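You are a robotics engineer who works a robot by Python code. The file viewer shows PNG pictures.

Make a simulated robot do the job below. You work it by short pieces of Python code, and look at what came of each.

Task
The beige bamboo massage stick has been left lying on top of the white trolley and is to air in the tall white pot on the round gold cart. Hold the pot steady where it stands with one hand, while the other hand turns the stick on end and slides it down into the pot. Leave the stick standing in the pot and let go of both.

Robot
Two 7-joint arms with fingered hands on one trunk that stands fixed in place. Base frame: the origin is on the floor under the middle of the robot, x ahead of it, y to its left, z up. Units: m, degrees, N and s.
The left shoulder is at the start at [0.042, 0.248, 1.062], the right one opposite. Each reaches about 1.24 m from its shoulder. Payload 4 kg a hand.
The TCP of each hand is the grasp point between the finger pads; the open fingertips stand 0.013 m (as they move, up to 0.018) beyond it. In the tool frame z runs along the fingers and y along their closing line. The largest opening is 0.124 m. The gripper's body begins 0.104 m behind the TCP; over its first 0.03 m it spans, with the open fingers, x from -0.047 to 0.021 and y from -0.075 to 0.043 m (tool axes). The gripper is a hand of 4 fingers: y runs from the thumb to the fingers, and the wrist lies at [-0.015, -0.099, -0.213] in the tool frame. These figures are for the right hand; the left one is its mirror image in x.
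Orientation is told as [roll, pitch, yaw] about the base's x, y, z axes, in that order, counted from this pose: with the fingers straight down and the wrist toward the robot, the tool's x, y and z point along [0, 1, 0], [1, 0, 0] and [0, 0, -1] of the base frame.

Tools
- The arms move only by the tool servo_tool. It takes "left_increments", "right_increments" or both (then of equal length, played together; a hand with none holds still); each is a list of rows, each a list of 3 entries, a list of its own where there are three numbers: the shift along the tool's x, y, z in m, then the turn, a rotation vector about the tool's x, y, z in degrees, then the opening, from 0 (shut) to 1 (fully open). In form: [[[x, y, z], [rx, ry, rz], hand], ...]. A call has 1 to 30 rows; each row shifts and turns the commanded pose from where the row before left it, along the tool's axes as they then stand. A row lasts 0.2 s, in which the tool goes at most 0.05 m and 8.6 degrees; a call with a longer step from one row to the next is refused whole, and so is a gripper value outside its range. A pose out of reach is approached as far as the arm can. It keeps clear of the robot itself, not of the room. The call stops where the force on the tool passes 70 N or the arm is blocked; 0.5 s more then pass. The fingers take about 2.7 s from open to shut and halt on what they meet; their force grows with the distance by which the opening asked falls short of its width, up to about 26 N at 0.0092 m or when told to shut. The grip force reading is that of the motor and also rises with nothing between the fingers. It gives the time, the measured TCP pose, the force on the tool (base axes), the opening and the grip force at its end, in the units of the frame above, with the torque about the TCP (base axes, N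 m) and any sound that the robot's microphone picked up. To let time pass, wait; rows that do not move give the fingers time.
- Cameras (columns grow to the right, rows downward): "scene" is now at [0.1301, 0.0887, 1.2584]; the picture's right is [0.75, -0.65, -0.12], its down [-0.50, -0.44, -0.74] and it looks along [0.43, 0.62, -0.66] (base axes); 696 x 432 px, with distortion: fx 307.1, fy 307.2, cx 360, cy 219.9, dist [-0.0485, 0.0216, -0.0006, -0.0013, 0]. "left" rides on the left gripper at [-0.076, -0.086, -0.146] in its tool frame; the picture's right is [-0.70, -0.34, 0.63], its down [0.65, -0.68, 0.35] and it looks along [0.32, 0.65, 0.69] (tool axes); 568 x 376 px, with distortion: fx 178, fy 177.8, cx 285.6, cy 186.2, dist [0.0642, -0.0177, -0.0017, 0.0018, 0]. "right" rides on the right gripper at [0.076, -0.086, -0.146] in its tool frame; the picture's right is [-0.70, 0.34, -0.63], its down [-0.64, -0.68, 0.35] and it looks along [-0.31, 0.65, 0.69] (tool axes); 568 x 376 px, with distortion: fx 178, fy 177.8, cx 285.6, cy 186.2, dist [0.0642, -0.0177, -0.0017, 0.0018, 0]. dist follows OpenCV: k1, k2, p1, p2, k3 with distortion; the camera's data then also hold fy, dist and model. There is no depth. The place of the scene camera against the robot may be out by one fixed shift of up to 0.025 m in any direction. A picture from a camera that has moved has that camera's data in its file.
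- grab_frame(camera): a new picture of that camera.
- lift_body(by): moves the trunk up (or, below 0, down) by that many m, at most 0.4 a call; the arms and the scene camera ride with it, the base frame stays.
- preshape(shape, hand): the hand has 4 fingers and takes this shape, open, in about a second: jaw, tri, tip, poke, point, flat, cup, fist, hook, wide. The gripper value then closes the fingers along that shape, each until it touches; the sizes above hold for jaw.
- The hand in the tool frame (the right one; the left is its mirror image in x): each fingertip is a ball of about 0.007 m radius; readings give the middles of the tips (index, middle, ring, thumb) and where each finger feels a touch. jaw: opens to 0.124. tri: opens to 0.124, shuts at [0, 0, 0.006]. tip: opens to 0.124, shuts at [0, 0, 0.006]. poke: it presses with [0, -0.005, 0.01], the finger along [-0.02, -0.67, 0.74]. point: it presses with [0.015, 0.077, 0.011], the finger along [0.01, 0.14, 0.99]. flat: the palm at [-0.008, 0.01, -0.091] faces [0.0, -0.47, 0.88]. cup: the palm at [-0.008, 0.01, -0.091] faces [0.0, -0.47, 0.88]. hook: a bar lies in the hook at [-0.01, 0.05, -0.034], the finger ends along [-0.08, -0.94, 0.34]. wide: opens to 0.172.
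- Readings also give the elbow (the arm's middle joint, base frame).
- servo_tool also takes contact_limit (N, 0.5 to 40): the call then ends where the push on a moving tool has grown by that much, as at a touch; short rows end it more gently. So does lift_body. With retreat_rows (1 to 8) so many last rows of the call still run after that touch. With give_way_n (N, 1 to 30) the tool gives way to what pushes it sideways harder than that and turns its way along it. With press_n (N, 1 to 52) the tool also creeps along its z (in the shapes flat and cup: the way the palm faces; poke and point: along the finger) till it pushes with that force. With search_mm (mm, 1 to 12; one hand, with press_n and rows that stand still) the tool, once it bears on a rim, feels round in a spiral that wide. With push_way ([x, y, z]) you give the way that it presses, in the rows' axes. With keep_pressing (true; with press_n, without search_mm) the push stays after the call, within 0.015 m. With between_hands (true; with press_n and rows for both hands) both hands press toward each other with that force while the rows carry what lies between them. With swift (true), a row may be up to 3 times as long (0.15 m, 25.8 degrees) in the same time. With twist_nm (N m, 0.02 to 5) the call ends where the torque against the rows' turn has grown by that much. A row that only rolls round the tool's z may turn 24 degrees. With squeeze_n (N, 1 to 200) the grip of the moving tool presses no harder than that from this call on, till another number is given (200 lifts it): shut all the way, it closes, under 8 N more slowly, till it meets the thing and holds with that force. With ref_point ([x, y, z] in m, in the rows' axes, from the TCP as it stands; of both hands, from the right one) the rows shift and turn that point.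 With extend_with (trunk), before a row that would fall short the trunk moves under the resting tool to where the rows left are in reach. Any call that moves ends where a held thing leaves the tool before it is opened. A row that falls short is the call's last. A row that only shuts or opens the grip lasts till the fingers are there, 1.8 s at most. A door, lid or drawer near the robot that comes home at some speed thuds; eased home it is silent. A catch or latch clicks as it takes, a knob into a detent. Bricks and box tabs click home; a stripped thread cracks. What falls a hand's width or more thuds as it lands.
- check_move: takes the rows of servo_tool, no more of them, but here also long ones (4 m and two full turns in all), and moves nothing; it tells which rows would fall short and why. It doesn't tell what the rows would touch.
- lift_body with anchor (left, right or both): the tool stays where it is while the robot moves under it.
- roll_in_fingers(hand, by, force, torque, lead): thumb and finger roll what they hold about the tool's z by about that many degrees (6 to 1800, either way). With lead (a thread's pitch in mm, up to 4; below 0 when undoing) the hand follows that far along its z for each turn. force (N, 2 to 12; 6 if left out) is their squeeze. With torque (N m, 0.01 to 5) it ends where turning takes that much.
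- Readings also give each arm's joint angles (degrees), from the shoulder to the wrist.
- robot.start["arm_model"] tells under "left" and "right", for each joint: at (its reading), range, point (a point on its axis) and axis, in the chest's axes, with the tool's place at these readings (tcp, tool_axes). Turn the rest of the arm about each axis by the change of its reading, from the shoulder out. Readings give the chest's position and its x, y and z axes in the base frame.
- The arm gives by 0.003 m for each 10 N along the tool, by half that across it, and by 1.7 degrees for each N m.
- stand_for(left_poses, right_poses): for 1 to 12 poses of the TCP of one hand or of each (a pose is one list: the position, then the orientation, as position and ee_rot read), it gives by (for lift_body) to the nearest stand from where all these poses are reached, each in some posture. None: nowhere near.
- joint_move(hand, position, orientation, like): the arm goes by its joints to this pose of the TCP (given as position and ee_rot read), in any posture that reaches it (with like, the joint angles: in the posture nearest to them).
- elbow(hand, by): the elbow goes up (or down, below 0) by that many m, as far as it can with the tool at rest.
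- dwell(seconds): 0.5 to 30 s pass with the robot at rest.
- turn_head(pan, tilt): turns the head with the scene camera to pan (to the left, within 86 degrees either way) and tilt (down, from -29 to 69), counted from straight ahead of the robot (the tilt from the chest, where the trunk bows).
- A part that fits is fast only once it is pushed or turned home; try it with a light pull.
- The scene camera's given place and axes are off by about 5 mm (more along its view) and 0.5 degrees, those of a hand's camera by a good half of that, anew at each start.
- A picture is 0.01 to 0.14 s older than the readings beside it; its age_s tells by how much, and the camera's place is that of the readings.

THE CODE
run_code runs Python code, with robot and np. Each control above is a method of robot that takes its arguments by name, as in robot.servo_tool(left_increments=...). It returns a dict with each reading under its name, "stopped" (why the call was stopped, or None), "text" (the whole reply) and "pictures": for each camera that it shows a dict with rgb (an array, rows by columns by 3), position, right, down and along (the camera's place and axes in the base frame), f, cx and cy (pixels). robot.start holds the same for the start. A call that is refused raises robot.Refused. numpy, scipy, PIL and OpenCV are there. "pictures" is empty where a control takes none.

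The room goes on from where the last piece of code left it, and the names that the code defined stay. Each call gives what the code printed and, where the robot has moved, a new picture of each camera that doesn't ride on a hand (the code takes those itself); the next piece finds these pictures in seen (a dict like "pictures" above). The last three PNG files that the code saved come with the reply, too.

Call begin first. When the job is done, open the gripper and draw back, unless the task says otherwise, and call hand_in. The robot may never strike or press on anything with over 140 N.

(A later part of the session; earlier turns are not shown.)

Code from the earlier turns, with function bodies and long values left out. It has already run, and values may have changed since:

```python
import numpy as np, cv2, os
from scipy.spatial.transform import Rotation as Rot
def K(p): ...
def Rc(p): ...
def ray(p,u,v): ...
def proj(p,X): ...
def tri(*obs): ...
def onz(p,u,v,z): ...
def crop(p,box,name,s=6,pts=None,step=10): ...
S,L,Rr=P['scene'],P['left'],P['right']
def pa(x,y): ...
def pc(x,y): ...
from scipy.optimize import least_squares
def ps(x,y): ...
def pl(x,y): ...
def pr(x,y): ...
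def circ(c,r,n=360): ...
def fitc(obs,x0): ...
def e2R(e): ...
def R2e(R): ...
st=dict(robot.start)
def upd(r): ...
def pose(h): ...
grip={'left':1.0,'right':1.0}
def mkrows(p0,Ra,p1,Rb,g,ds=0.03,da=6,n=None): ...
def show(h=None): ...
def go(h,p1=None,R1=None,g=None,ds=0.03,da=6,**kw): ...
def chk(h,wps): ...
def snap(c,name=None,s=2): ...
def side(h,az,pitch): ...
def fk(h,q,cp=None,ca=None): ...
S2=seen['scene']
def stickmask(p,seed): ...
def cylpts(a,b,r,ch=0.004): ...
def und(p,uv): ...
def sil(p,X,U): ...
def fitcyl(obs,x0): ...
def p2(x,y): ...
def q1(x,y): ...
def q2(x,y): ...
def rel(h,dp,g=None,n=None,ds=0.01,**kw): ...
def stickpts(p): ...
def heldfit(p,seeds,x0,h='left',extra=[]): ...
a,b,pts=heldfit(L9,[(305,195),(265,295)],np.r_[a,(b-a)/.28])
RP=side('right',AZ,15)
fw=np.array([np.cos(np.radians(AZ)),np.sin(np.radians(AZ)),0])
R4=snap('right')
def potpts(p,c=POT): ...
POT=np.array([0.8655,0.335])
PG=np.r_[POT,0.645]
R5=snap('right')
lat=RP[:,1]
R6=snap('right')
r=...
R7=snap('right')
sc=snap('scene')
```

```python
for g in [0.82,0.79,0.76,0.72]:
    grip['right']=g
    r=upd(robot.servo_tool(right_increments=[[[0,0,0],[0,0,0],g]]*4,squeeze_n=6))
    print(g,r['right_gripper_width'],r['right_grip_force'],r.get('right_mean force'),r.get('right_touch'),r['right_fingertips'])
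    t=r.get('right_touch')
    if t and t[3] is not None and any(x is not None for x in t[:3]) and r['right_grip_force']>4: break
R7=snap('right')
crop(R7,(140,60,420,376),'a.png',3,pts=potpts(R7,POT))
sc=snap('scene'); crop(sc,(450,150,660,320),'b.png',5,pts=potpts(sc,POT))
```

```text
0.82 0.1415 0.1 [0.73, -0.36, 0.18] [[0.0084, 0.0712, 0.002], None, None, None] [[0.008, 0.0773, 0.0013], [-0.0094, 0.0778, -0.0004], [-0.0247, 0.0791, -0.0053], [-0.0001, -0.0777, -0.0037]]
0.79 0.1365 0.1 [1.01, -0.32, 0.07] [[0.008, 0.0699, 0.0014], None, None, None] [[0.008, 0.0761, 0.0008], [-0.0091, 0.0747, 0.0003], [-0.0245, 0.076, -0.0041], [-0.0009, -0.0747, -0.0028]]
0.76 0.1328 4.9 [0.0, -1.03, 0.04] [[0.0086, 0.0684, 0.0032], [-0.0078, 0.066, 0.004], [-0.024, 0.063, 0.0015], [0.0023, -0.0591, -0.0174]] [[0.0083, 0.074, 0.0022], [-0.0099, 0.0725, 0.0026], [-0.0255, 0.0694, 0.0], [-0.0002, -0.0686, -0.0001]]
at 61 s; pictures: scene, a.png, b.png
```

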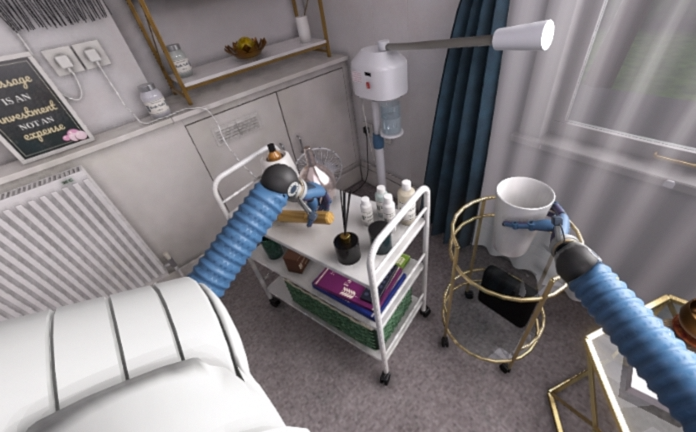

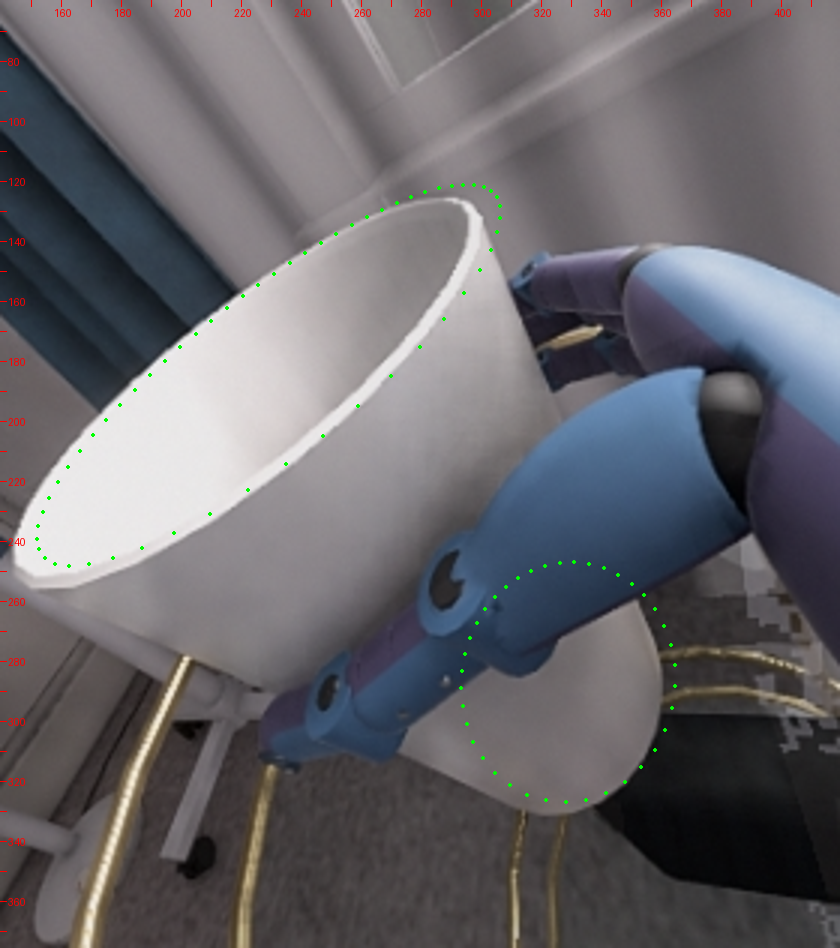

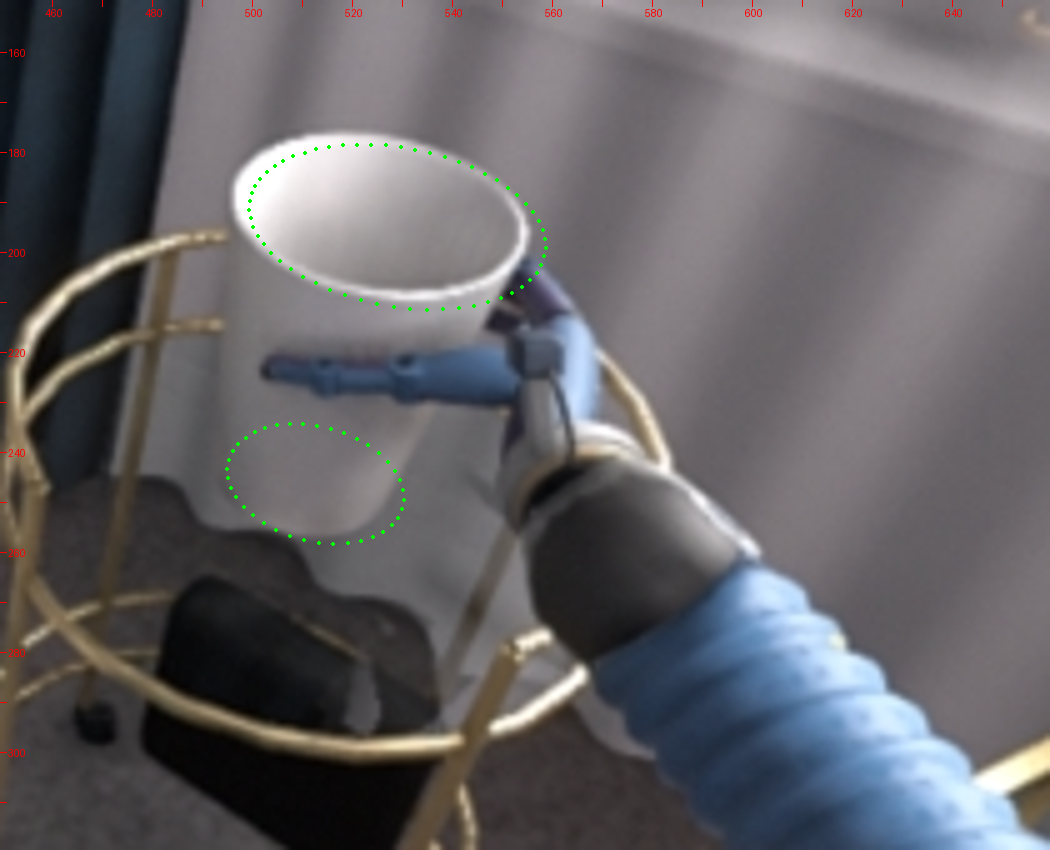

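```python
grip['right']=0.70
r=upd(robot.servo_tool(right_increments=[[[0,0,0],[0,0,0],0.70]]*4,squeeze_n=7))
print(r['right_gripper_width'],r['right_grip_force'],r.get('right_mean force'),r.get('right_touch'))
def rimfit(p,c0,z=0.714,r=0.074,ang=None):
    # bright-ridge points along radial scans, then circle centre at fixed height
    g=cv2.GaussianBlur(p['rgb'].astype(np.float32).mean(2),(0,0),0.5)
    from scipy.ndimage import map_coordinates
    c=np.array(c0,float)
    for it in range(3):
        pts=[]
        for t in np.radians(ang if ang is not None else np.arange(0,360,6)):
            rr=np.linspace(r-0.012,r+0.012,49); X=np.c_[c[0]+rr*np.cos(t),c[1]+rr*np.sin(t),np.full(49,z)]
            uv=proj(p,X); v=map_coordinates(g,[uv[:,1],uv[:,0]],order=1); k=np.argmin(np.gradient(v)); pts.append(X[k,:2])
        pts=np.array(pts)
        s=least_squares(lambda x: np.hypot(*(pts-x[:2]).T)-x[2],np.r_[c,r],loss='soft_l1',f_scale=0.001); c=s.x[:2]
    return s.x
sc=snap('scene')
print(rimfit(S2,POT),rimfit(S,POT),rimfit(sc,POT+[-.006,.006]))
R7=snap('right'); print(rimfit(R4,POT),rimfit(R6,POT),rimfit(R7,POT+[-.006,.004]))
```

```text
0.1299 7.2 [0.02, -1.75, 0.24] [[0.0094, 0.0696, 0.0032], [-0.0079, 0.0661, 0.0036], [-0.0241, 0.0626, 0.0016], [0.0024, -0.0588, -0.0162]]
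[0.8726 0.3374 0.0757] [0.8725 0.3372 0.0758] [0.8684 0.3465 0.0753]
[0.8682 0.3355 0.0766] [0.8696 0.3384 0.0765] [0.8637 0.3434 0.0767]
at 62 s; pictures: scene
```

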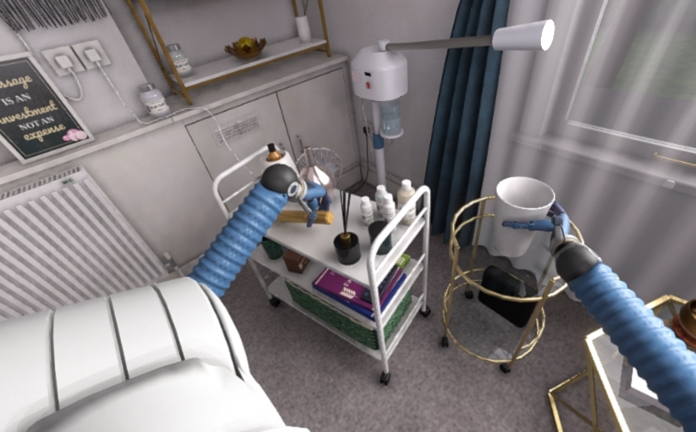

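```python
rel('right',[0.004,-0.0075,0],n=6)
r=upd(robot.dwell(seconds=1)); print(r['right_gripper_width'],r['right_grip_force'],r.get('right_mean force'),r['right_moment'],r.get('right_touch'))
sc=snap('scene'); R7=snap('right'); print(rimfit(sc,POT),rimfit(R7,POT))
crop(sc,(450,150,660,320),'b.png',5,pts=potpts(sc,POT))
L9=snap('left')
a,b,pts=heldfit(L9,[(305,195),(265,295)],np.r_[a,(b-a)/.28])
p,R=pose('left'); PIN=np.array([0,0.0085,-0.003]); pin=p+R@PIN
u=(b-pin); Ls=np.linalg.norm(u); u/=Ls; print('pin',pin,'L',Ls,'u',u,'tool',R.T@u)
hz=np.r_[u[:2],0]; hz/=np.linalg.norm(hz); ax=np.cross(u,[0,0,-1.]); ax/=np.linalg.norm(ax)
phi0=np.degrees(np.arcsin(-u[2])); Rs=R.copy(); pin0=pin.copy()
def arc(phi):
    Rn=Rot.from_rotvec(ax*np.radians(phi-phi0)).as_matrix()@Rs
    f=lambda t: Ls*np.sin(np.radians(t))+0.017*np.cos(np.radians(t))
    pn=pin0+[0,0,f(phi)-f(phi0)]+hz*0.05*(np.cos(np.radians(phi0))-np.cos(np.radians(phi)))
    return pn-Rn@PIN,Rn
print(phi0,arc(90))
chk('left',[arc(t) for t in [30,45,60,75,90]]+[(arc(90)[0]+[0,0,0.25],arc(90)[1])])
```

```text
right p [0.8596, 0.3226, 0.6441] e [74.9, 0.0, -10.0] F [-0.3, 1.5, -0.7] M [-0.06, 0.0, 0.03] w 0.1301 gf 7.1 
   q [56.1, 4.4, -66.4, 69.6, -6.5, -18.0, 132.8] elb [0.4348, -0.257, 0.7206]
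   stopped None t 63.8 chest [0.0062, 0.005, 1.0646]
   touch [[0.0093, 0.0686, 0.0024], [-0.0089, 0.0663, 0.0038], [-0.0236, 0.0629, 0.0016], [0.0017, -0.0586, -0.0156]] []
0.1294 7.1 [0.11, 0.47, -0.04] [-0.03, 0.01, -0.05] [[0.0089, 0.0686, 0.0048], [-0.0076, 0.0656, 0.0042], [-0.0239, 0.0628, 0.002], [0.0015, -0.0589, -0.016]]
[0.8718 0.3403 0.0755] [0.8639 0.335  0.0752]
a [0.4692 0.7173 0.6568] b [0.344  0.9616 0.6017] rms 0.47 tool a [-0.0478  0.0265 -0.0134] tool dir [ 0.87   -0.2267  0.4378]
pin [0.44   0.7605 0.6591] L 0.23017788661474584 u [-0.4171  0.8739 -0.2495] tool [ 0.8507 -0.1975  0.4872]
14.445567345437217 (array([0.4128, 0.7987, 0.8123]), array([[-0.0342,  0.904 ,  0.4261],
       [ 0.5246,  0.3791, -0.7623],
       [-0.8507,  0.1975, -0.4872]]))
every row is in reach
left fingertips at the last pose, as now bent (base frame): [[0.443, 0.804, 1.071], [0.441, 0.811, 1.057], [0.434, 0.823, 1.046], [0.396, 0.784, 1.054]]
at 65 s; pictures: scene, b.png
```

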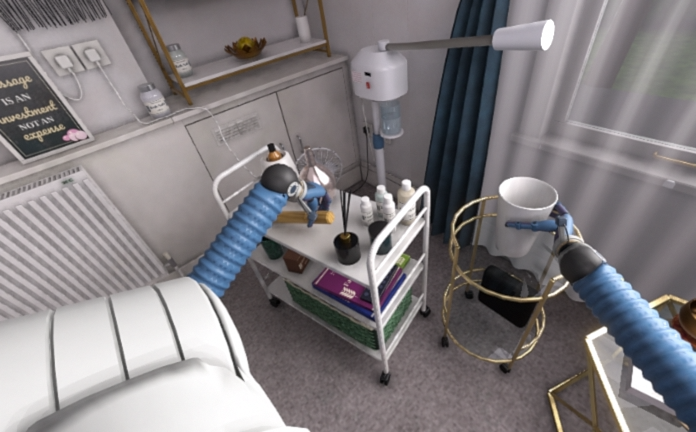

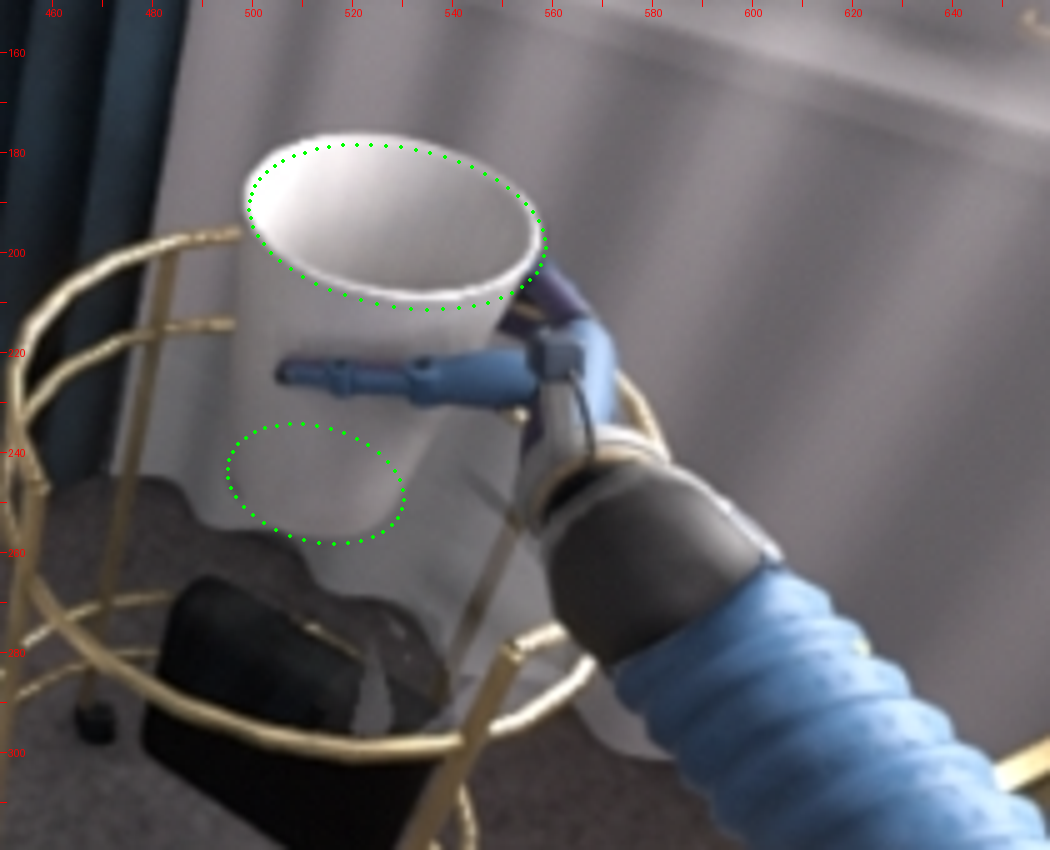

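```python
def path(h,wps,**kw):
    p0,Ra=pose(h); rows=[]
    for p1,R1 in wps:
        rows+=mkrows(p0,Ra,np.array(p1,float),R1,grip[h],0.03,6); p0,Ra=np.array(p1,float),R1
    for i in range(0,len(rows),30):
        r=upd(robot.servo_tool(**{h+'_increments':rows[i:i+30]},**kw))
        if r['stopped']: break
    show(h); print('   touch',r.get('left_touch'),'| right',r['right_grip_force'],r['right_force'],r['right_position'],[t is not None for t in r.get('right_touch') or []]); return r
ta=pose('left')[1].T@(a-pose('left')[0]); td=pose('left')[1].T@(b-a)/.28
def meas(name=None):
    global ta,td,a,b,LL
    p,R=pose('left'); LL=snap('left',name)
    a0=p+R@ta; d0=R@td
    seeds=[tuple(proj(LL,a0+d0*s)[0]) for s in (0.015,0.14)]
    a,b,pts=heldfit(LL,seeds,np.r_[a0,d0])
    ta=R.T@(a-p); td=R.T@(b-a)/.28
    pin=p+R@PIN; u=b-pin; print('   pinch->end',u,np.linalg.norm(u),'elev',np.degrees(np.arcsin(-u[2]/np.linalg.norm(u))))
    return pts
path('left',[arc(t) for t in np.arange(16,36,2)]); pts=meas('left.png')
```

```text
left p [0.428, 0.7638, 0.7243] e [-4.3, -3.9, 14.4] F [-1.1, -0.6, -1.5] M [-0.02, 0.03, -0.02] w 0.0413 gf 26.4 
   q [-11.7, 38.7, 52.7, 116.1, 56.1, -82.5, -2.4] elb [-0.0734, 0.5968, 0.6932]
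   stopped None t 67.2 chest [0.0061, 0.0051, 1.0646]
   touch [[-0.0076, 0.0285, 0.0048], [0.0091, 0.026, 0.0059], [0.0224, 0.0227, 0.0039], [-0.0012, -0.0096, -0.0111]] | right 7.7 [0.0, 0.3, -0.7] [0.8597, 0.3223, 0.6441] [True, True, True, True]
a [0.4627 0.7271 0.7422] b [0.3604 0.9435 0.5969] rms 0.74 tool a [-0.0453  0.0256 -0.0128] tool dir [ 0.8751 -0.1964  0.4423]
   pinch->end [-0.0756  0.1774 -0.1309] 0.2331120890243145 elev 34.17399522540225
at 67 s; pictures: scene, left.png
```

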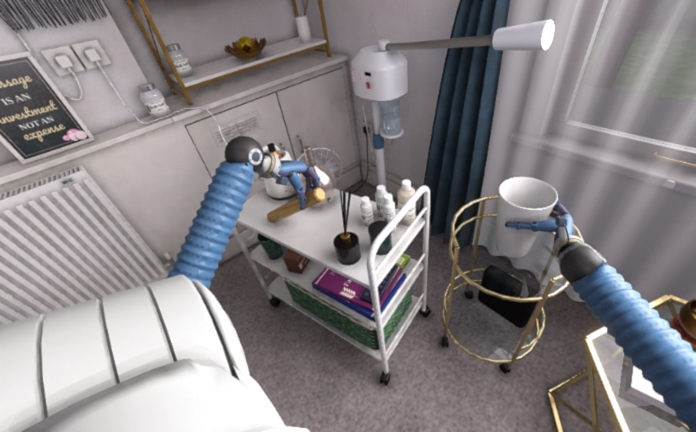

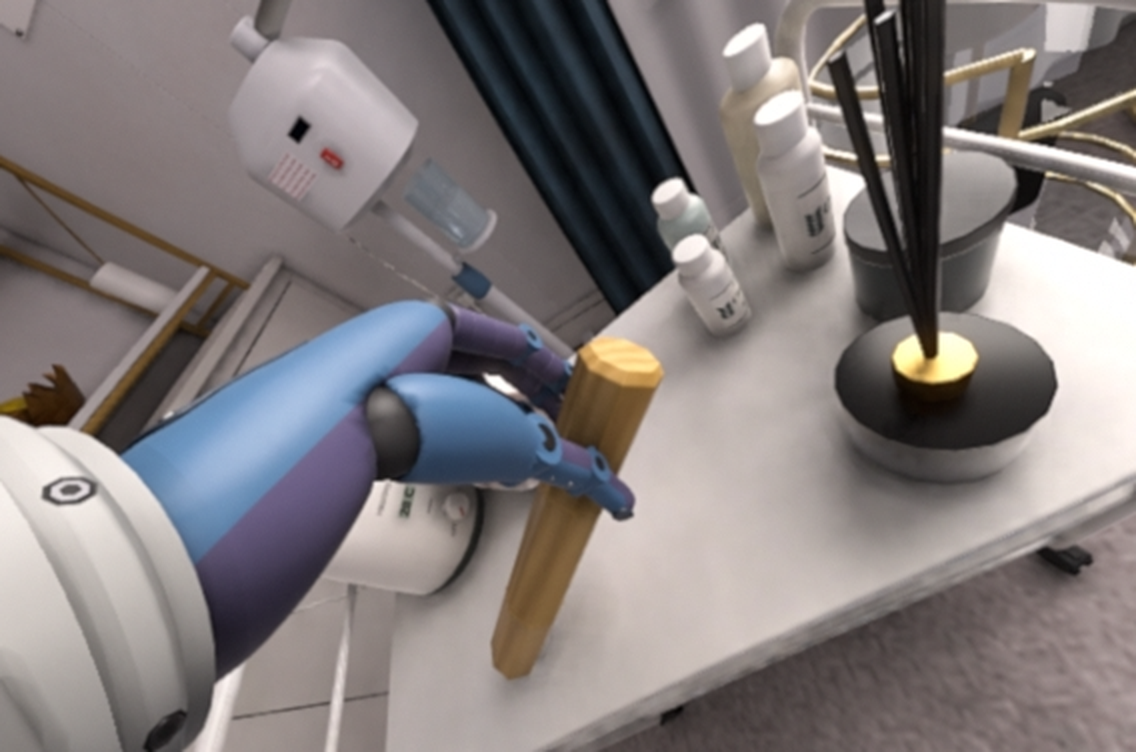

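```python
path('left',[arc(t) for t in np.arange(36,57,2)]); pts=meas()
if abs(td[2]-0.44)<0.1:
    path('left',[arc(t) for t in np.arange(58,77,2)]); pts=meas('left.png')
print(fk('left',st['left_joint angles'])[2][3:])
```

```text
left p [0.4237, 0.7764, 0.7832] e [-25.9, -8.0, 17.0] F [0.4, 0.5, -1.1] M [-0.04, 0.01, 0.03] w 0.042 gf 26.2 
   q [-5.9, 38.3, 60.5, 109.1, 74.2, -87.0, 0.5] elb [-0.0426, 0.5941, 0.6802]
   stopped None t 69.9 chest [0.0063, 0.0058, 1.0653]
   touch [[-0.008, 0.028, 0.0045], [0.009, 0.028, 0.0044], [0.0224, 0.0231, 0.0067], [-0.0013, -0.0097, -0.0097]] | right 6.9 [1.2, -0.9, -0.5] [0.8598, 0.3221, 0.644] [True, True, True, True]
a [0.4548 0.7476 0.8204] b [0.3836 0.8934 0.5923] rms 1.1 tool a [-0.0478  0.0263 -0.0145] tool dir [ 0.862  -0.2033  0.4644]
   pinch->end [-0.0474  0.1134 -0.1948] 0.23032901111121265 elev 57.74141773223489
left p [0.4157, 0.788, 0.8082] e [-45.9, -10.6, 20.1] F [-0.1, 0.3, -1.1] M [-0.03, -0.01, 0.03] w 0.0407 gf 26.1 
   q [-1.0, 36.4, 64.7, 101.6, 86.9, -89.4, 3.9] elb [-0.0099, 0.5829, 0.6674]
   stopped None t 72.4 chest [0.0064, 0.0059, 1.0653]
   touch [[-0.0075, 0.0299, 0.0047], [0.0086, 0.0274, 0.0051], None, [-0.0026, -0.0097, -0.0097]] | right 7.0 [0.7, -0.7, 0.1] [0.8597, 0.3221, 0.644] [True, True, True, True]
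a [0.4366 0.776  0.8484] b [0.4096 0.8399 0.5772] rms 2.46 tool a [-0.0392  0.0227 -0.0123] tool dir [ 0.8543 -0.1905  0.4835]
   pinch->end [-0.0129  0.0471 -0.2347] 0.2396857460515489 elev 78.24524431329002
[[-0.0108  0.5852  0.6645]
 [ 0.0693  0.703   0.7324]
 [ 0.2422  0.8971  0.93  ]
 [ 0.289   0.8806  0.9061]]
at 72 s; pictures: scene, left.png
```

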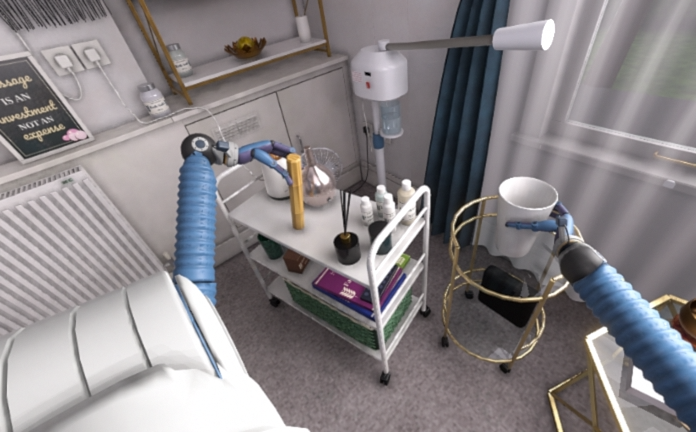

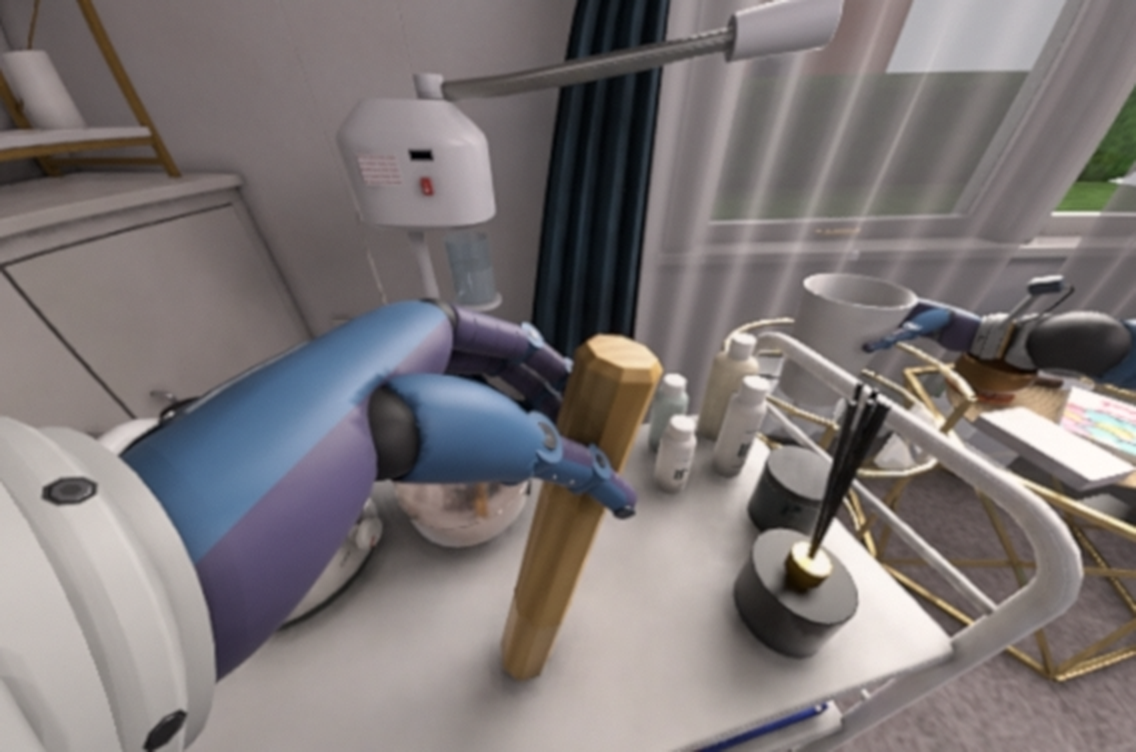

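```python
wps=[]
for i,t in enumerate(np.linspace(78,87,6)):
    p1,R1=arc(t); wps.append((p1+[0,0,0.0035*(i+1)],R1))
path('left',wps)
r=upd(robot.dwell(seconds=1.5)); print(r['left_mean force'],r['left_moment'],r.get('left_touch'),r['left_gripper_width'])
pts=meas()
crop(LL,(200,140,380,360),'a.png',4,pts=pts)
sc=snap('scene'); crop(sc,(220,110,400,270),'b.png',6,pts=proj(sc,[a,b]))
rc=snap('right','right.png')
```

```text
left p [0.4162, 0.7966, 0.8338] e [-57.0, -10.9, 22.2] F [0.5, 1.0, -1.8] M [-0.03, 0.0, 0.02] w 0.0393 gf 26.3 
   q [2.0, 36.5, 66.4, 97.6, 93.1, -90.6, 8.3] elb [0.0103, 0.5839, 0.6627]
   stopped None t 73.9 chest [0.0064, 0.006, 1.0653]
   touch [[-0.0095, 0.0288, 0.0056], [0.0088, 0.0267, 0.0045], [0.0214, 0.024, 0.0064], [-0.0023, -0.0096, -0.0101]] | right 7.0 [-0.6, -0.7, -0.3] [0.8597, 0.3223, 0.644] [True, True, True, True]
[0.02, 0.03, -2.31] [-0.01, 0.02, 0.01] [[-0.0094, 0.0286, 0.0052], [0.009, 0.0265, 0.0053], [0.0211, 0.0241, 0.0071], [-0.0023, -0.0095, -0.0111]] 0.0393
a [0.4296 0.7945 0.8819] b [0.4241 0.8073 0.6022] rms 2.39 tool a [-0.0417  0.0208 -0.0189] tool dir [ 0.8495 -0.19    0.4921]
   pinch->end [ 0.0015  0.0056 -0.2345] 0.23457176705947294 elev 88.59643271933365
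at 75 s; pictures: scene, a.png, b.png, right.png
```

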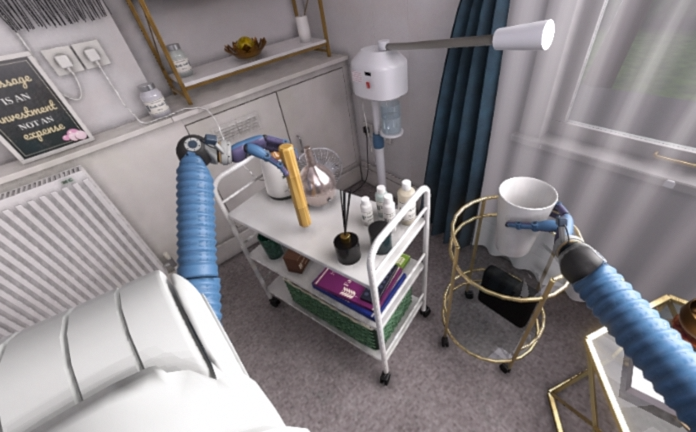

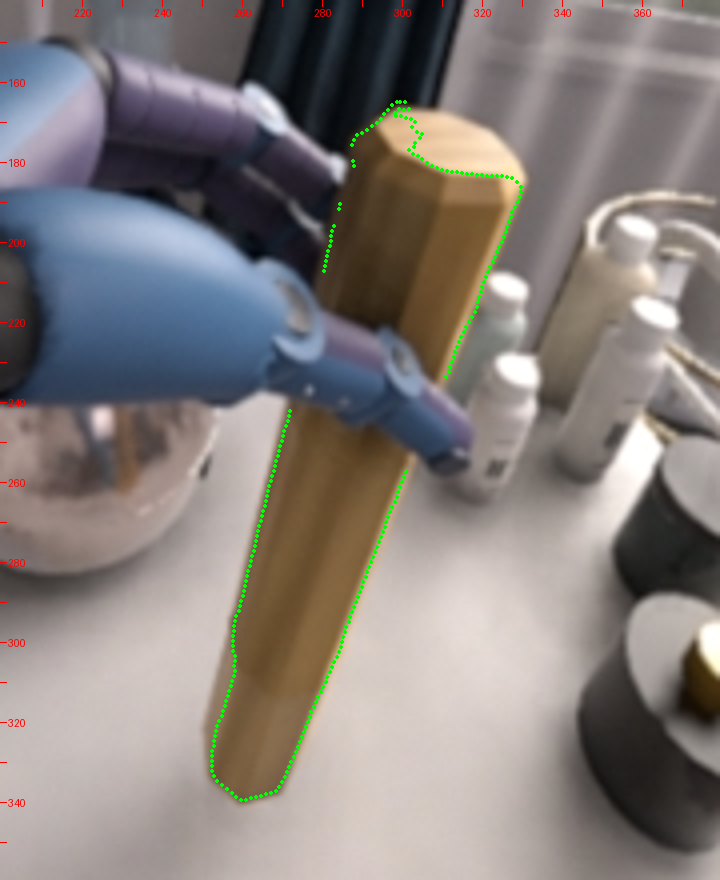

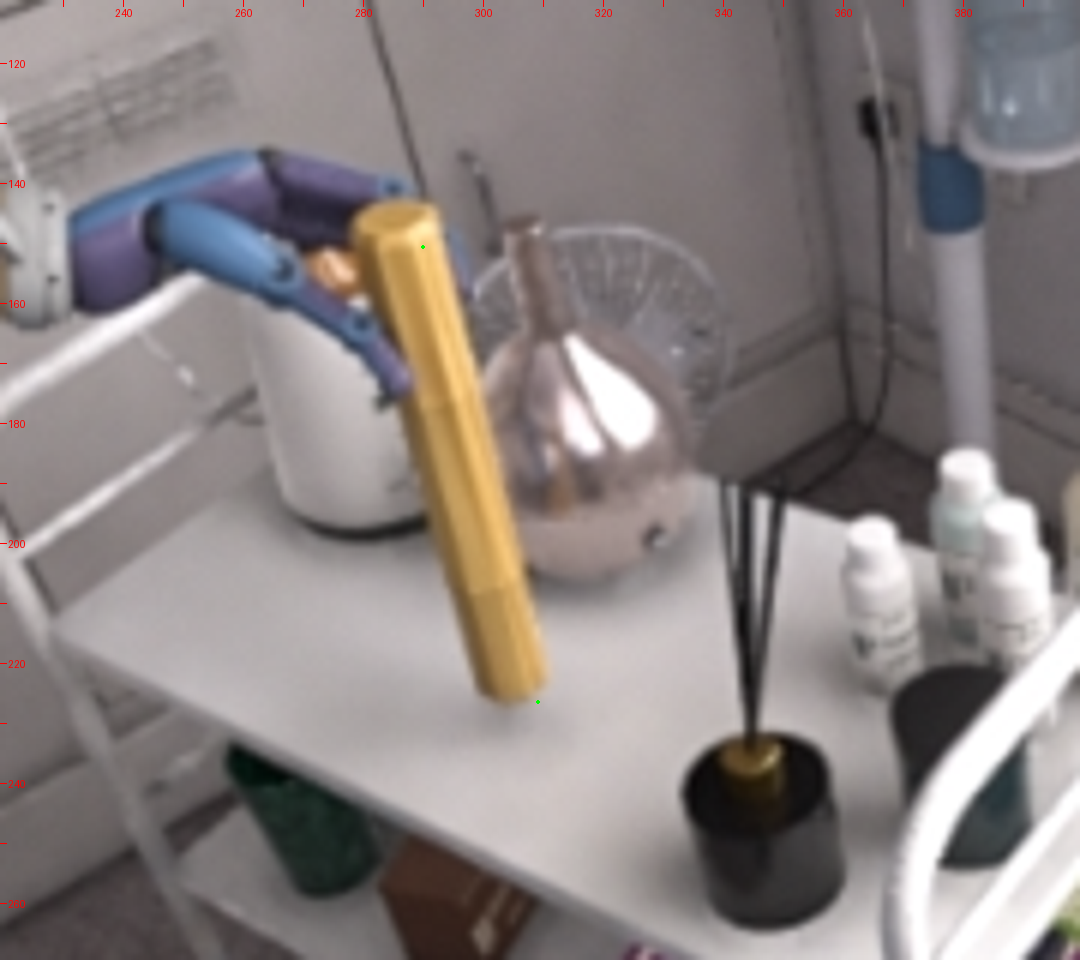

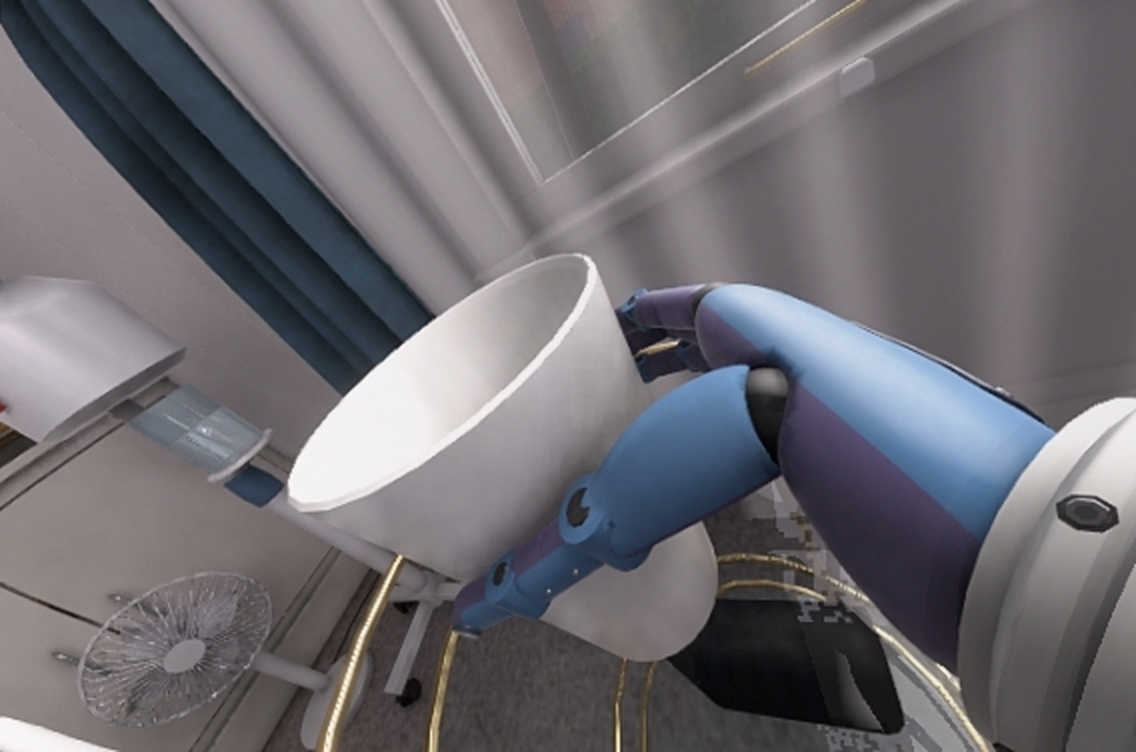

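```python
def seg(p,q,n=20): return np.linspace(p,q,n)
OB={'reeds':seg([.44,.62,.66],[.462,.62,.815]),'handle':np.vstack([seg([.42,.48,.72],[.69,.555,.725]),seg([.42,.48,.72],[.41,.48,.3])]),'pink':seg([.545,.913,.6],[.545,.913,.8]),'bottle':seg([.665,.6,.6],[.665,.6,.735]),'steamer':seg([1.02,.45,1.06],[1.02,1.0,.99]),'rcam':np.array([pose('right')[0]+pose('right')[1]@np.array([.076,-.086,-.146])])}
def clear():
    t,R,J=fk('left',st['left_joint angles']); p,R=pose('left')
    parts={'upper':seg(J[1],J[3]),'fore':seg(J[3],J[5]),'hand':np.vstack([seg(J[5],p+R@[.01,.05,-.07]),seg(p+R@[.01,.05,-.07],p+R@[.01,.03,0]),seg(J[5],p+R@[0,-.03,0])])}
    print('   elbow',J[3],'wrist',J[5])
    for k,v in parts.items():
        print('   ',k,{o:round(float(np.linalg.norm(v[:,None]-w[None],axis=2).min()),3) for o,w in OB.items() if np.linalg.norm(v[:,None]-w[None],axis=2).min()<0.25})
p,R=pose('left'); RV=R.copy()
print('az',np.degrees(np.arctan2(R[1,2],R[0,2])))
go('left',[0.416,0.795,1.085],RV,ds=0.02); clear()
RV2=Rot.from_euler('z',10,degrees=True).as_matrix()@RV
go('left',[0.56,0.58,1.085],RV2,ds=0.02); clear(); print(st.get('left_touch'))
pts=meas('left.png')
```

```text
az -60.79912761237443
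left p [0.4126, 0.796, 1.0853] e [-57.3, -11.0, 22.1] F [-0.6, -0.1, -1.2] M [-0.03, 0.03, 0.04] w 0.0419 gf 26.2 
   q [6.7, 55.1, 69.1, 98.9, 99.0, -93.8, 28.6] elb [0.0445, 0.6944, 0.7927]
   stopped None t 78.4 chest [0.0065, 0.0063, 1.0654]
   elbow [0.0449 0.6965 0.7901] wrist [0.2303 0.9225 1.1727]
    upper {}
    fore {}
    hand {}
left p [0.5623, 0.58, 1.0812] e [-57.0, -11.0, 32.1] F [0.1, -0.1, -3.4] M [-0.01, 0.0, 0.02] w 0.0423 gf 26.2 
   q [9.2, 55.3, 46.1, 123.4, 77.1, -72.4, 58.9] elb [0.0697, 0.6934, 0.786]
   stopped None t 81.6 chest [0.007, 0.0043, 1.0647]
   elbow [0.0693 0.6912 0.7855] wrist [0.3587 0.6722 1.1698]
    upper {}
    fore {}
    hand {}
[[-0.0081, 0.0275, 0.005], [0.009, 0.0256, 0.0039], None, [-0.0017, -0.0101, -0.0101]]
a [0.564  0.5812 1.1366] b [0.5655 0.5907 0.8568] rms 1.41 tool a [-0.0453  0.0126 -0.0295] tool dir [ 0.8405 -0.1684  0.515 ]
   pinch->end [-0.0023  0.0043 -0.2276] 0.2276631068823911 elev 88.77933785347967
at 82 s; pictures: scene, left.png
```

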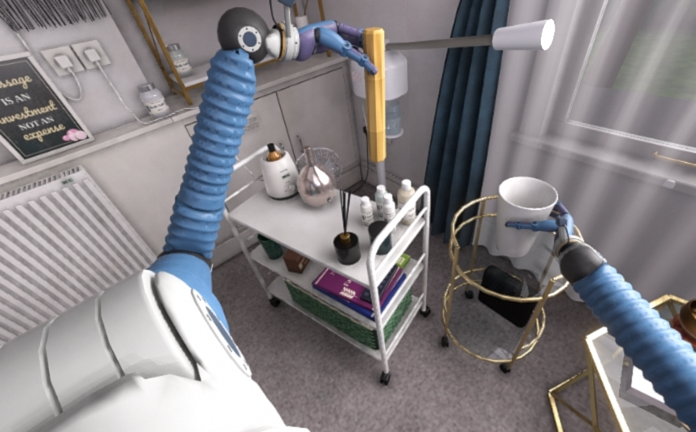

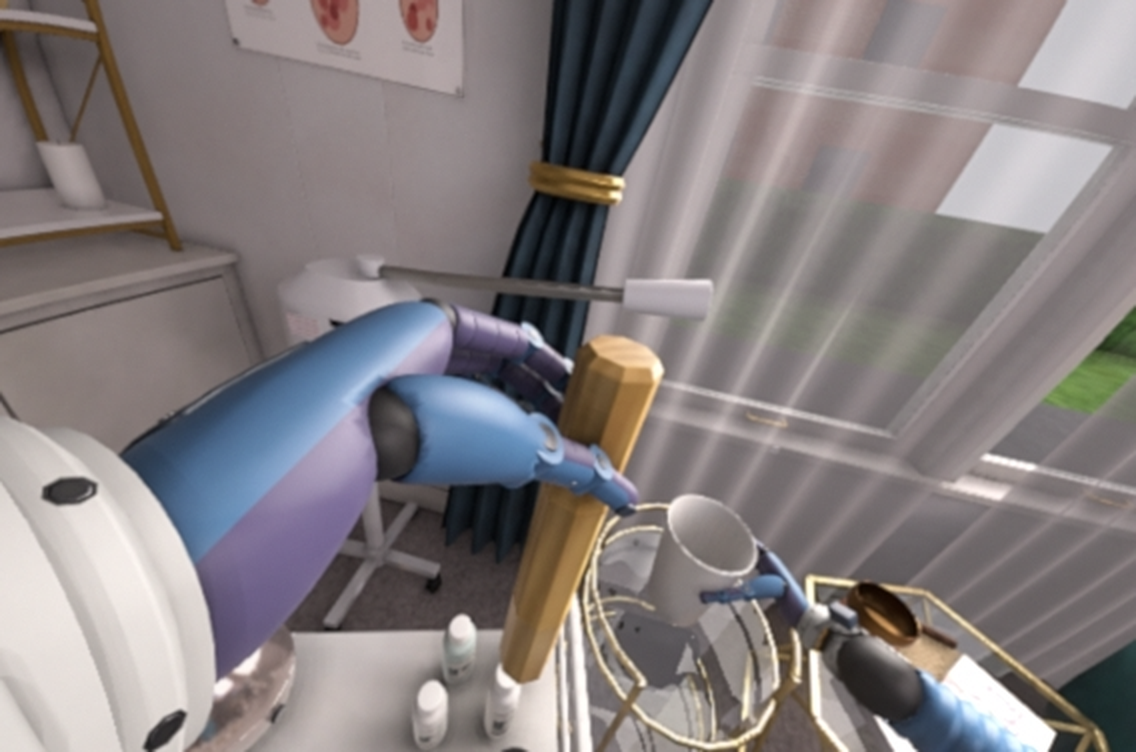

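```python
RV3=Rot.from_euler('z',20,degrees=True).as_matrix()@RV
go('left',[0.66,0.49,1.07],RV3,ds=0.02); clear()
r=upd(robot.elbow(hand='left',by=0.33)); show('left'); clear(); print(r.get('left_touch'))
go('left',[0.78,0.38,1.02],RV3,ds=0.015); clear(); print(st.get('left_touch'),st.get('right_touch'))
LL=snap('left','left.png')
```

```text
left p [0.6592, 0.4889, 1.0713] e [-56.9, -10.8, 42.0] F [0.1, -0.7, -1.4] M [-0.02, -0.01, 0.04] w 0.0429 gf 25.8 
   q [19.8, 63.6, 20.2, 127.6, 53.4, -65.4, 85.5] elb [0.1155, 0.7176, 0.8502]
   stopped None t 83.5 chest [0.0073, 0.004, 1.0648]
   elbow [0.1178 0.7199 0.8505] wrist [0.4429 0.5457 1.1601]
    upper {}
    fore {}
    hand {}
left p [0.659, 0.4884, 1.076] e [-57.1, -10.9, 42.0] F [-0.4, 0.4, 0.5] M [0.1, 0.14, 0.03] w 0.0441 gf 26.0 
   q [-57.3, 84.5, 80.2, 127.6, 52.0, -42.8, 106.3] elb [0.0314, 0.7711, 1.0554]
   stopped None t 88.1 chest [0.0074, 0.005, 1.0692]
   elbow [0.0324 0.7708 1.0526] wrist [0.4439 0.5462 1.1623]
    upper {}
    fore {}
    hand {}
[[-0.008, 0.0277, 0.0051], [0.0086, 0.0269, 0.0035], None, [-0.0019, -0.0093, -0.0108]]
left p [0.7801, 0.3824, 1.0161] e [-56.9, -11.1, 42.4] F [-0.6, 0.4, -2.5] M [-0.04, -0.02, 0.0] w 0.0435 gf 26.0 
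   q [-46.7, 105.2, 57.1, 121.3, 29.8, -42.9, 135.7] elb [0.1919, 0.7445, 1.1366]
   stopped None t 91.2 chest [0.0085, 0.0049, 1.063]
   elbow [0.192  0.7435 1.135 ] wrist [0.5634 0.4384 1.1062]
    upper {}
    fore {}
    hand {'steamer': 0.229}
[[-0.0084, 0.0284, 0.0053], [0.0094, 0.0271, 0.0037], None, [-0.0021, -0.0095, -0.0096]] [[0.009, 0.0586, 0.0071], None, None, [0.0006, -0.0588, 0.0061]]
at 91 s; pictures: scene, left.png
```

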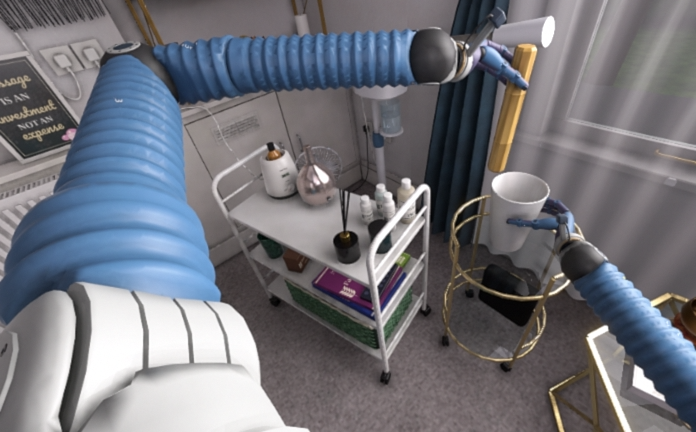

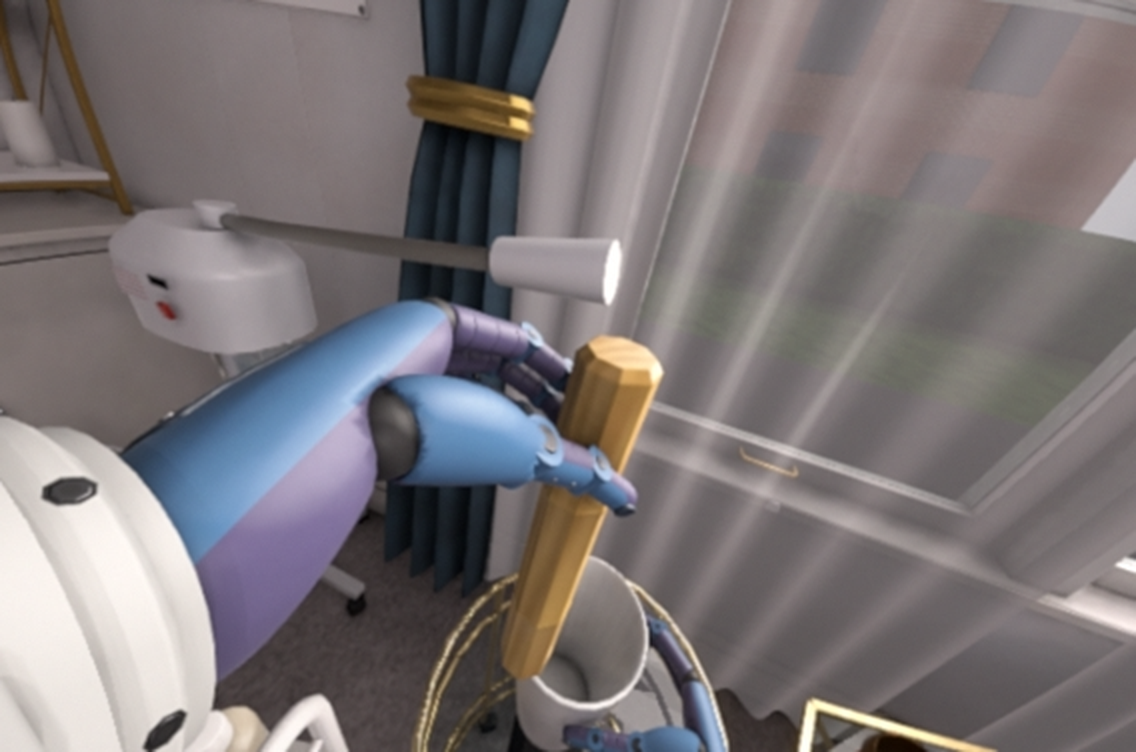

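```python
show('right'); print(st['right_fingertips'],st.get('right_touch'))
sc=snap('scene'); R8=snap('right')
print(rimfit(sc,POT+[0,.03]),rimfit(R8,POT+[0,.03]))
crop(sc,(450,150,660,320),'b.png',5,pts=potpts(sc,POT))
crop(R8,(120,60,420,376),'a.png',3,pts=potpts(R8,POT))
```

```text
right p [0.8588, 0.3218, 0.6445] e [75.0, -0.2, -10.0] F [0.0, -0.2, -1.4] M [0.05, 0.0, 0.01] w 0.1099 gf 0.1 
   q [56.0, 4.5, -65.9, 70.3, -5.6, -18.4, 131.3] elb [0.4302, -0.2539, 0.7144]
   stopped None t 91.2 chest [0.0085, 0.0049, 1.063]
[[0.0081, 0.0655, 0.0052], [-0.0091, 0.0633, 0.0051], [-0.0244, 0.0663, -0.0001], [0.0, -0.0645, 0.0039]] [[0.009, 0.0586, 0.0071], None, None, [0.0006, -0.0588, 0.0061]]
[0.8734 0.3647 0.0754] [0.8682 0.3609 0.0772]
at 91 s; pictures: b.png, a.png
```

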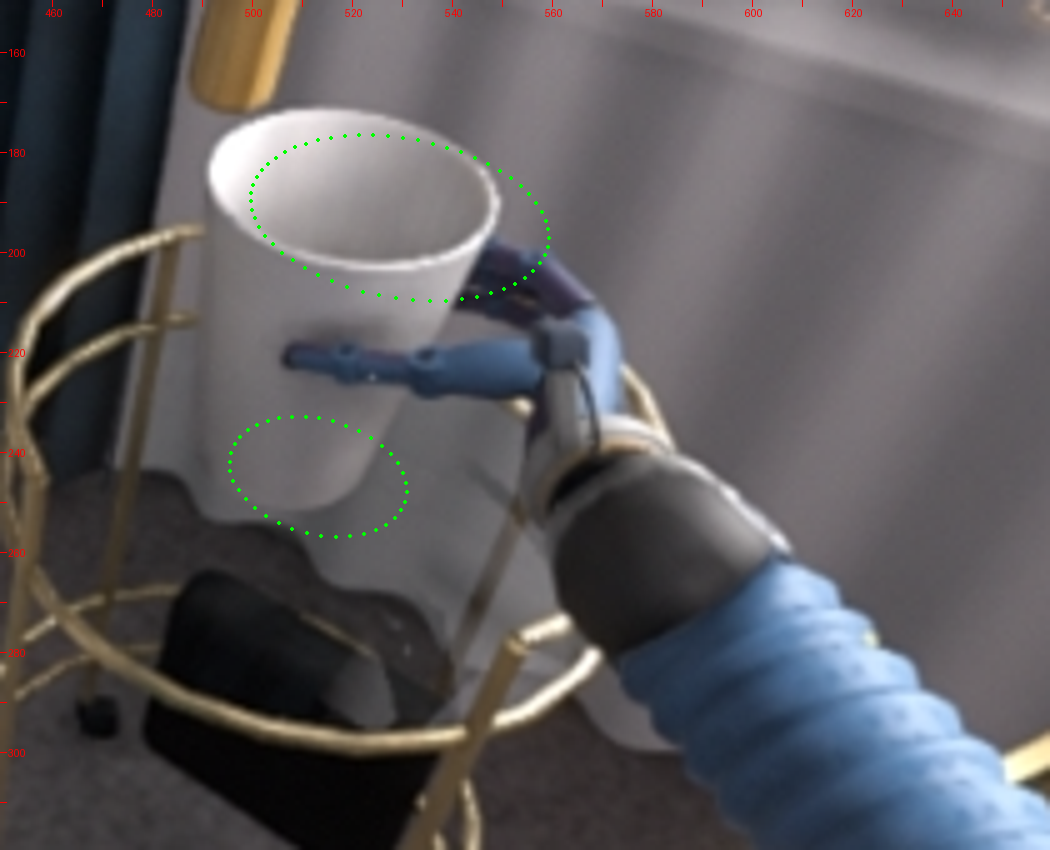

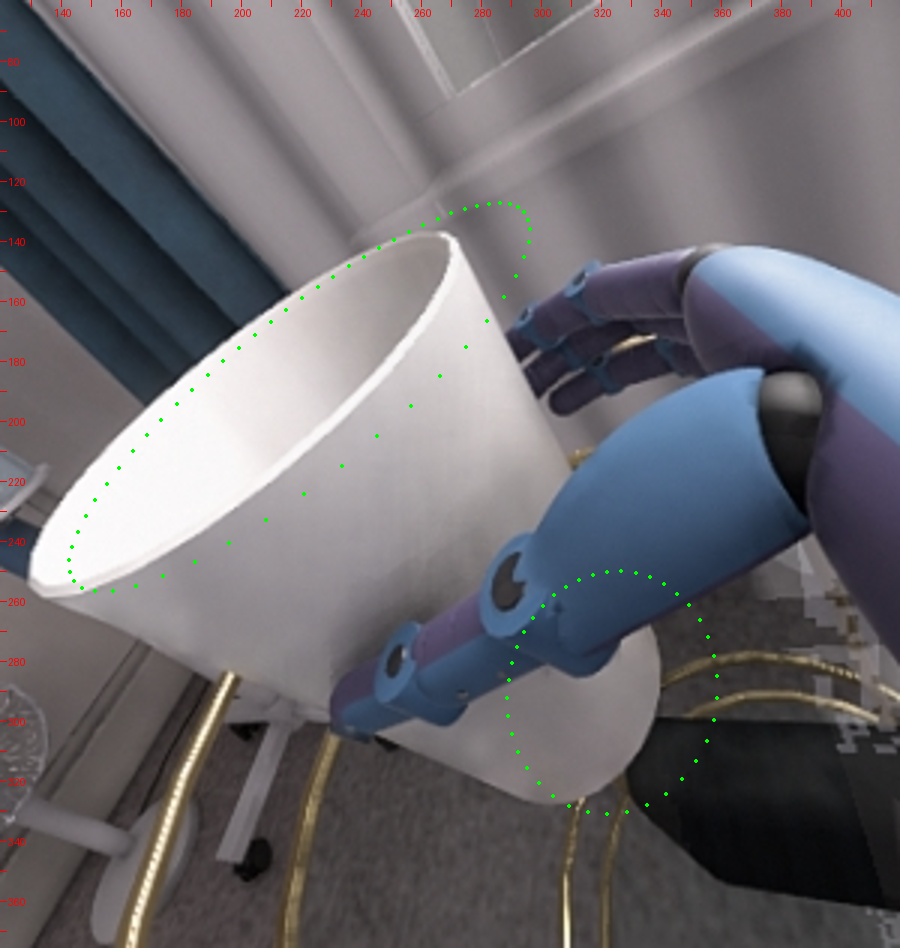

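```python
POT0=np.array([0.8655,0.3345]); POTn=np.array([0.8655,0.3605])
def rp(az,pitch,z0,zc,yc=0.003,c=None):
    c=POTn if c is None else c
    R=side('right',az,pitch); f=np.array([np.cos(np.radians(az)),np.sin(np.radians(az)),0])
    return np.r_[c,z0]-zc*f-yc*R[:,1],R
r=rel('right',[0,0,0],g=1.0,n=4)
w1=[rp(az,15,0.65,0.035) for az in np.linspace(77,45,9)]
chk('right',w1+[rp(45,12,0.58,0.02),rp(45,12,0.58,-0.005),rp(45,12,0.58,-0.005,c=POT0)])
print(st['right_gripper_width'])
path('right',w1,contact_limit=3); print(st.get('right_touch'))
R9=snap('right'); crop(R9,(120,60,420,376),'a.png',3,pts=potpts(R9,POTn))
sc=snap('scene'); crop(sc,(430,150,660,340),'b.png',5,pts=potpts(sc,POTn))
print(fk('right',st['right_joint angles'])[2][3:])
```

```text
right p [0.8605, 0.322, 0.6444] e [75.0, -0.1, -10.0] F [0.0, -0.3, -0.5] M [-0.01, 0.01, 0.0] w 0.1723 gf 0.1 
   q [56.0, 4.5, -65.9, 70.2, -5.6, -18.4, 131.3] elb [0.4302, -0.2539, 0.7144]
   stopped None t 93.9 chest [0.0087, 0.0049, 1.063]
   touch None []
every row is in reach
right fingertips at the last pose, as now bent (base frame): [[0.925, 0.266, 0.59], [0.922, 0.264, 0.574], [0.918, 0.258, 0.558], [0.792, 0.394, 0.583]]
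0.1723
right p [0.8397, 0.3381, 0.6483] e [74.8, 0.2, -44.9] F [0.2, -0.3, 0.6] M [-0.02, 0.03, 0.01] w 0.1723 gf 0.0 
   q [45.4, -7.3, -59.7, 73.0, -41.9, -56.0, 152.9] elb [0.3596, -0.153, 0.6602]
   stopped None t 96.5 chest [0.0066, 0.0054, 1.0646]
   touch [[-0.0075, 0.028, 0.0053], [0.0088, 0.0272, 0.0054], [0.022, 0.0227, 0.0064], [-0.002, -0.0088, -0.0098]] | right 0.0 [0.2, -0.3, 0.6] [0.8397, 0.3381, 0.6483] []
[[0.009, 0.0586, 0.0071], None, None, [0.0006, -0.0588, 0.0061]]
[[ 0.3615 -0.1494  0.6608]
 [ 0.455  -0.0226  0.6499]
 [ 0.6175  0.2569  0.6948]
 [ 0.6709  0.2637  0.6834]]
at 96 s; pictures: scene, a.png, b.png
```

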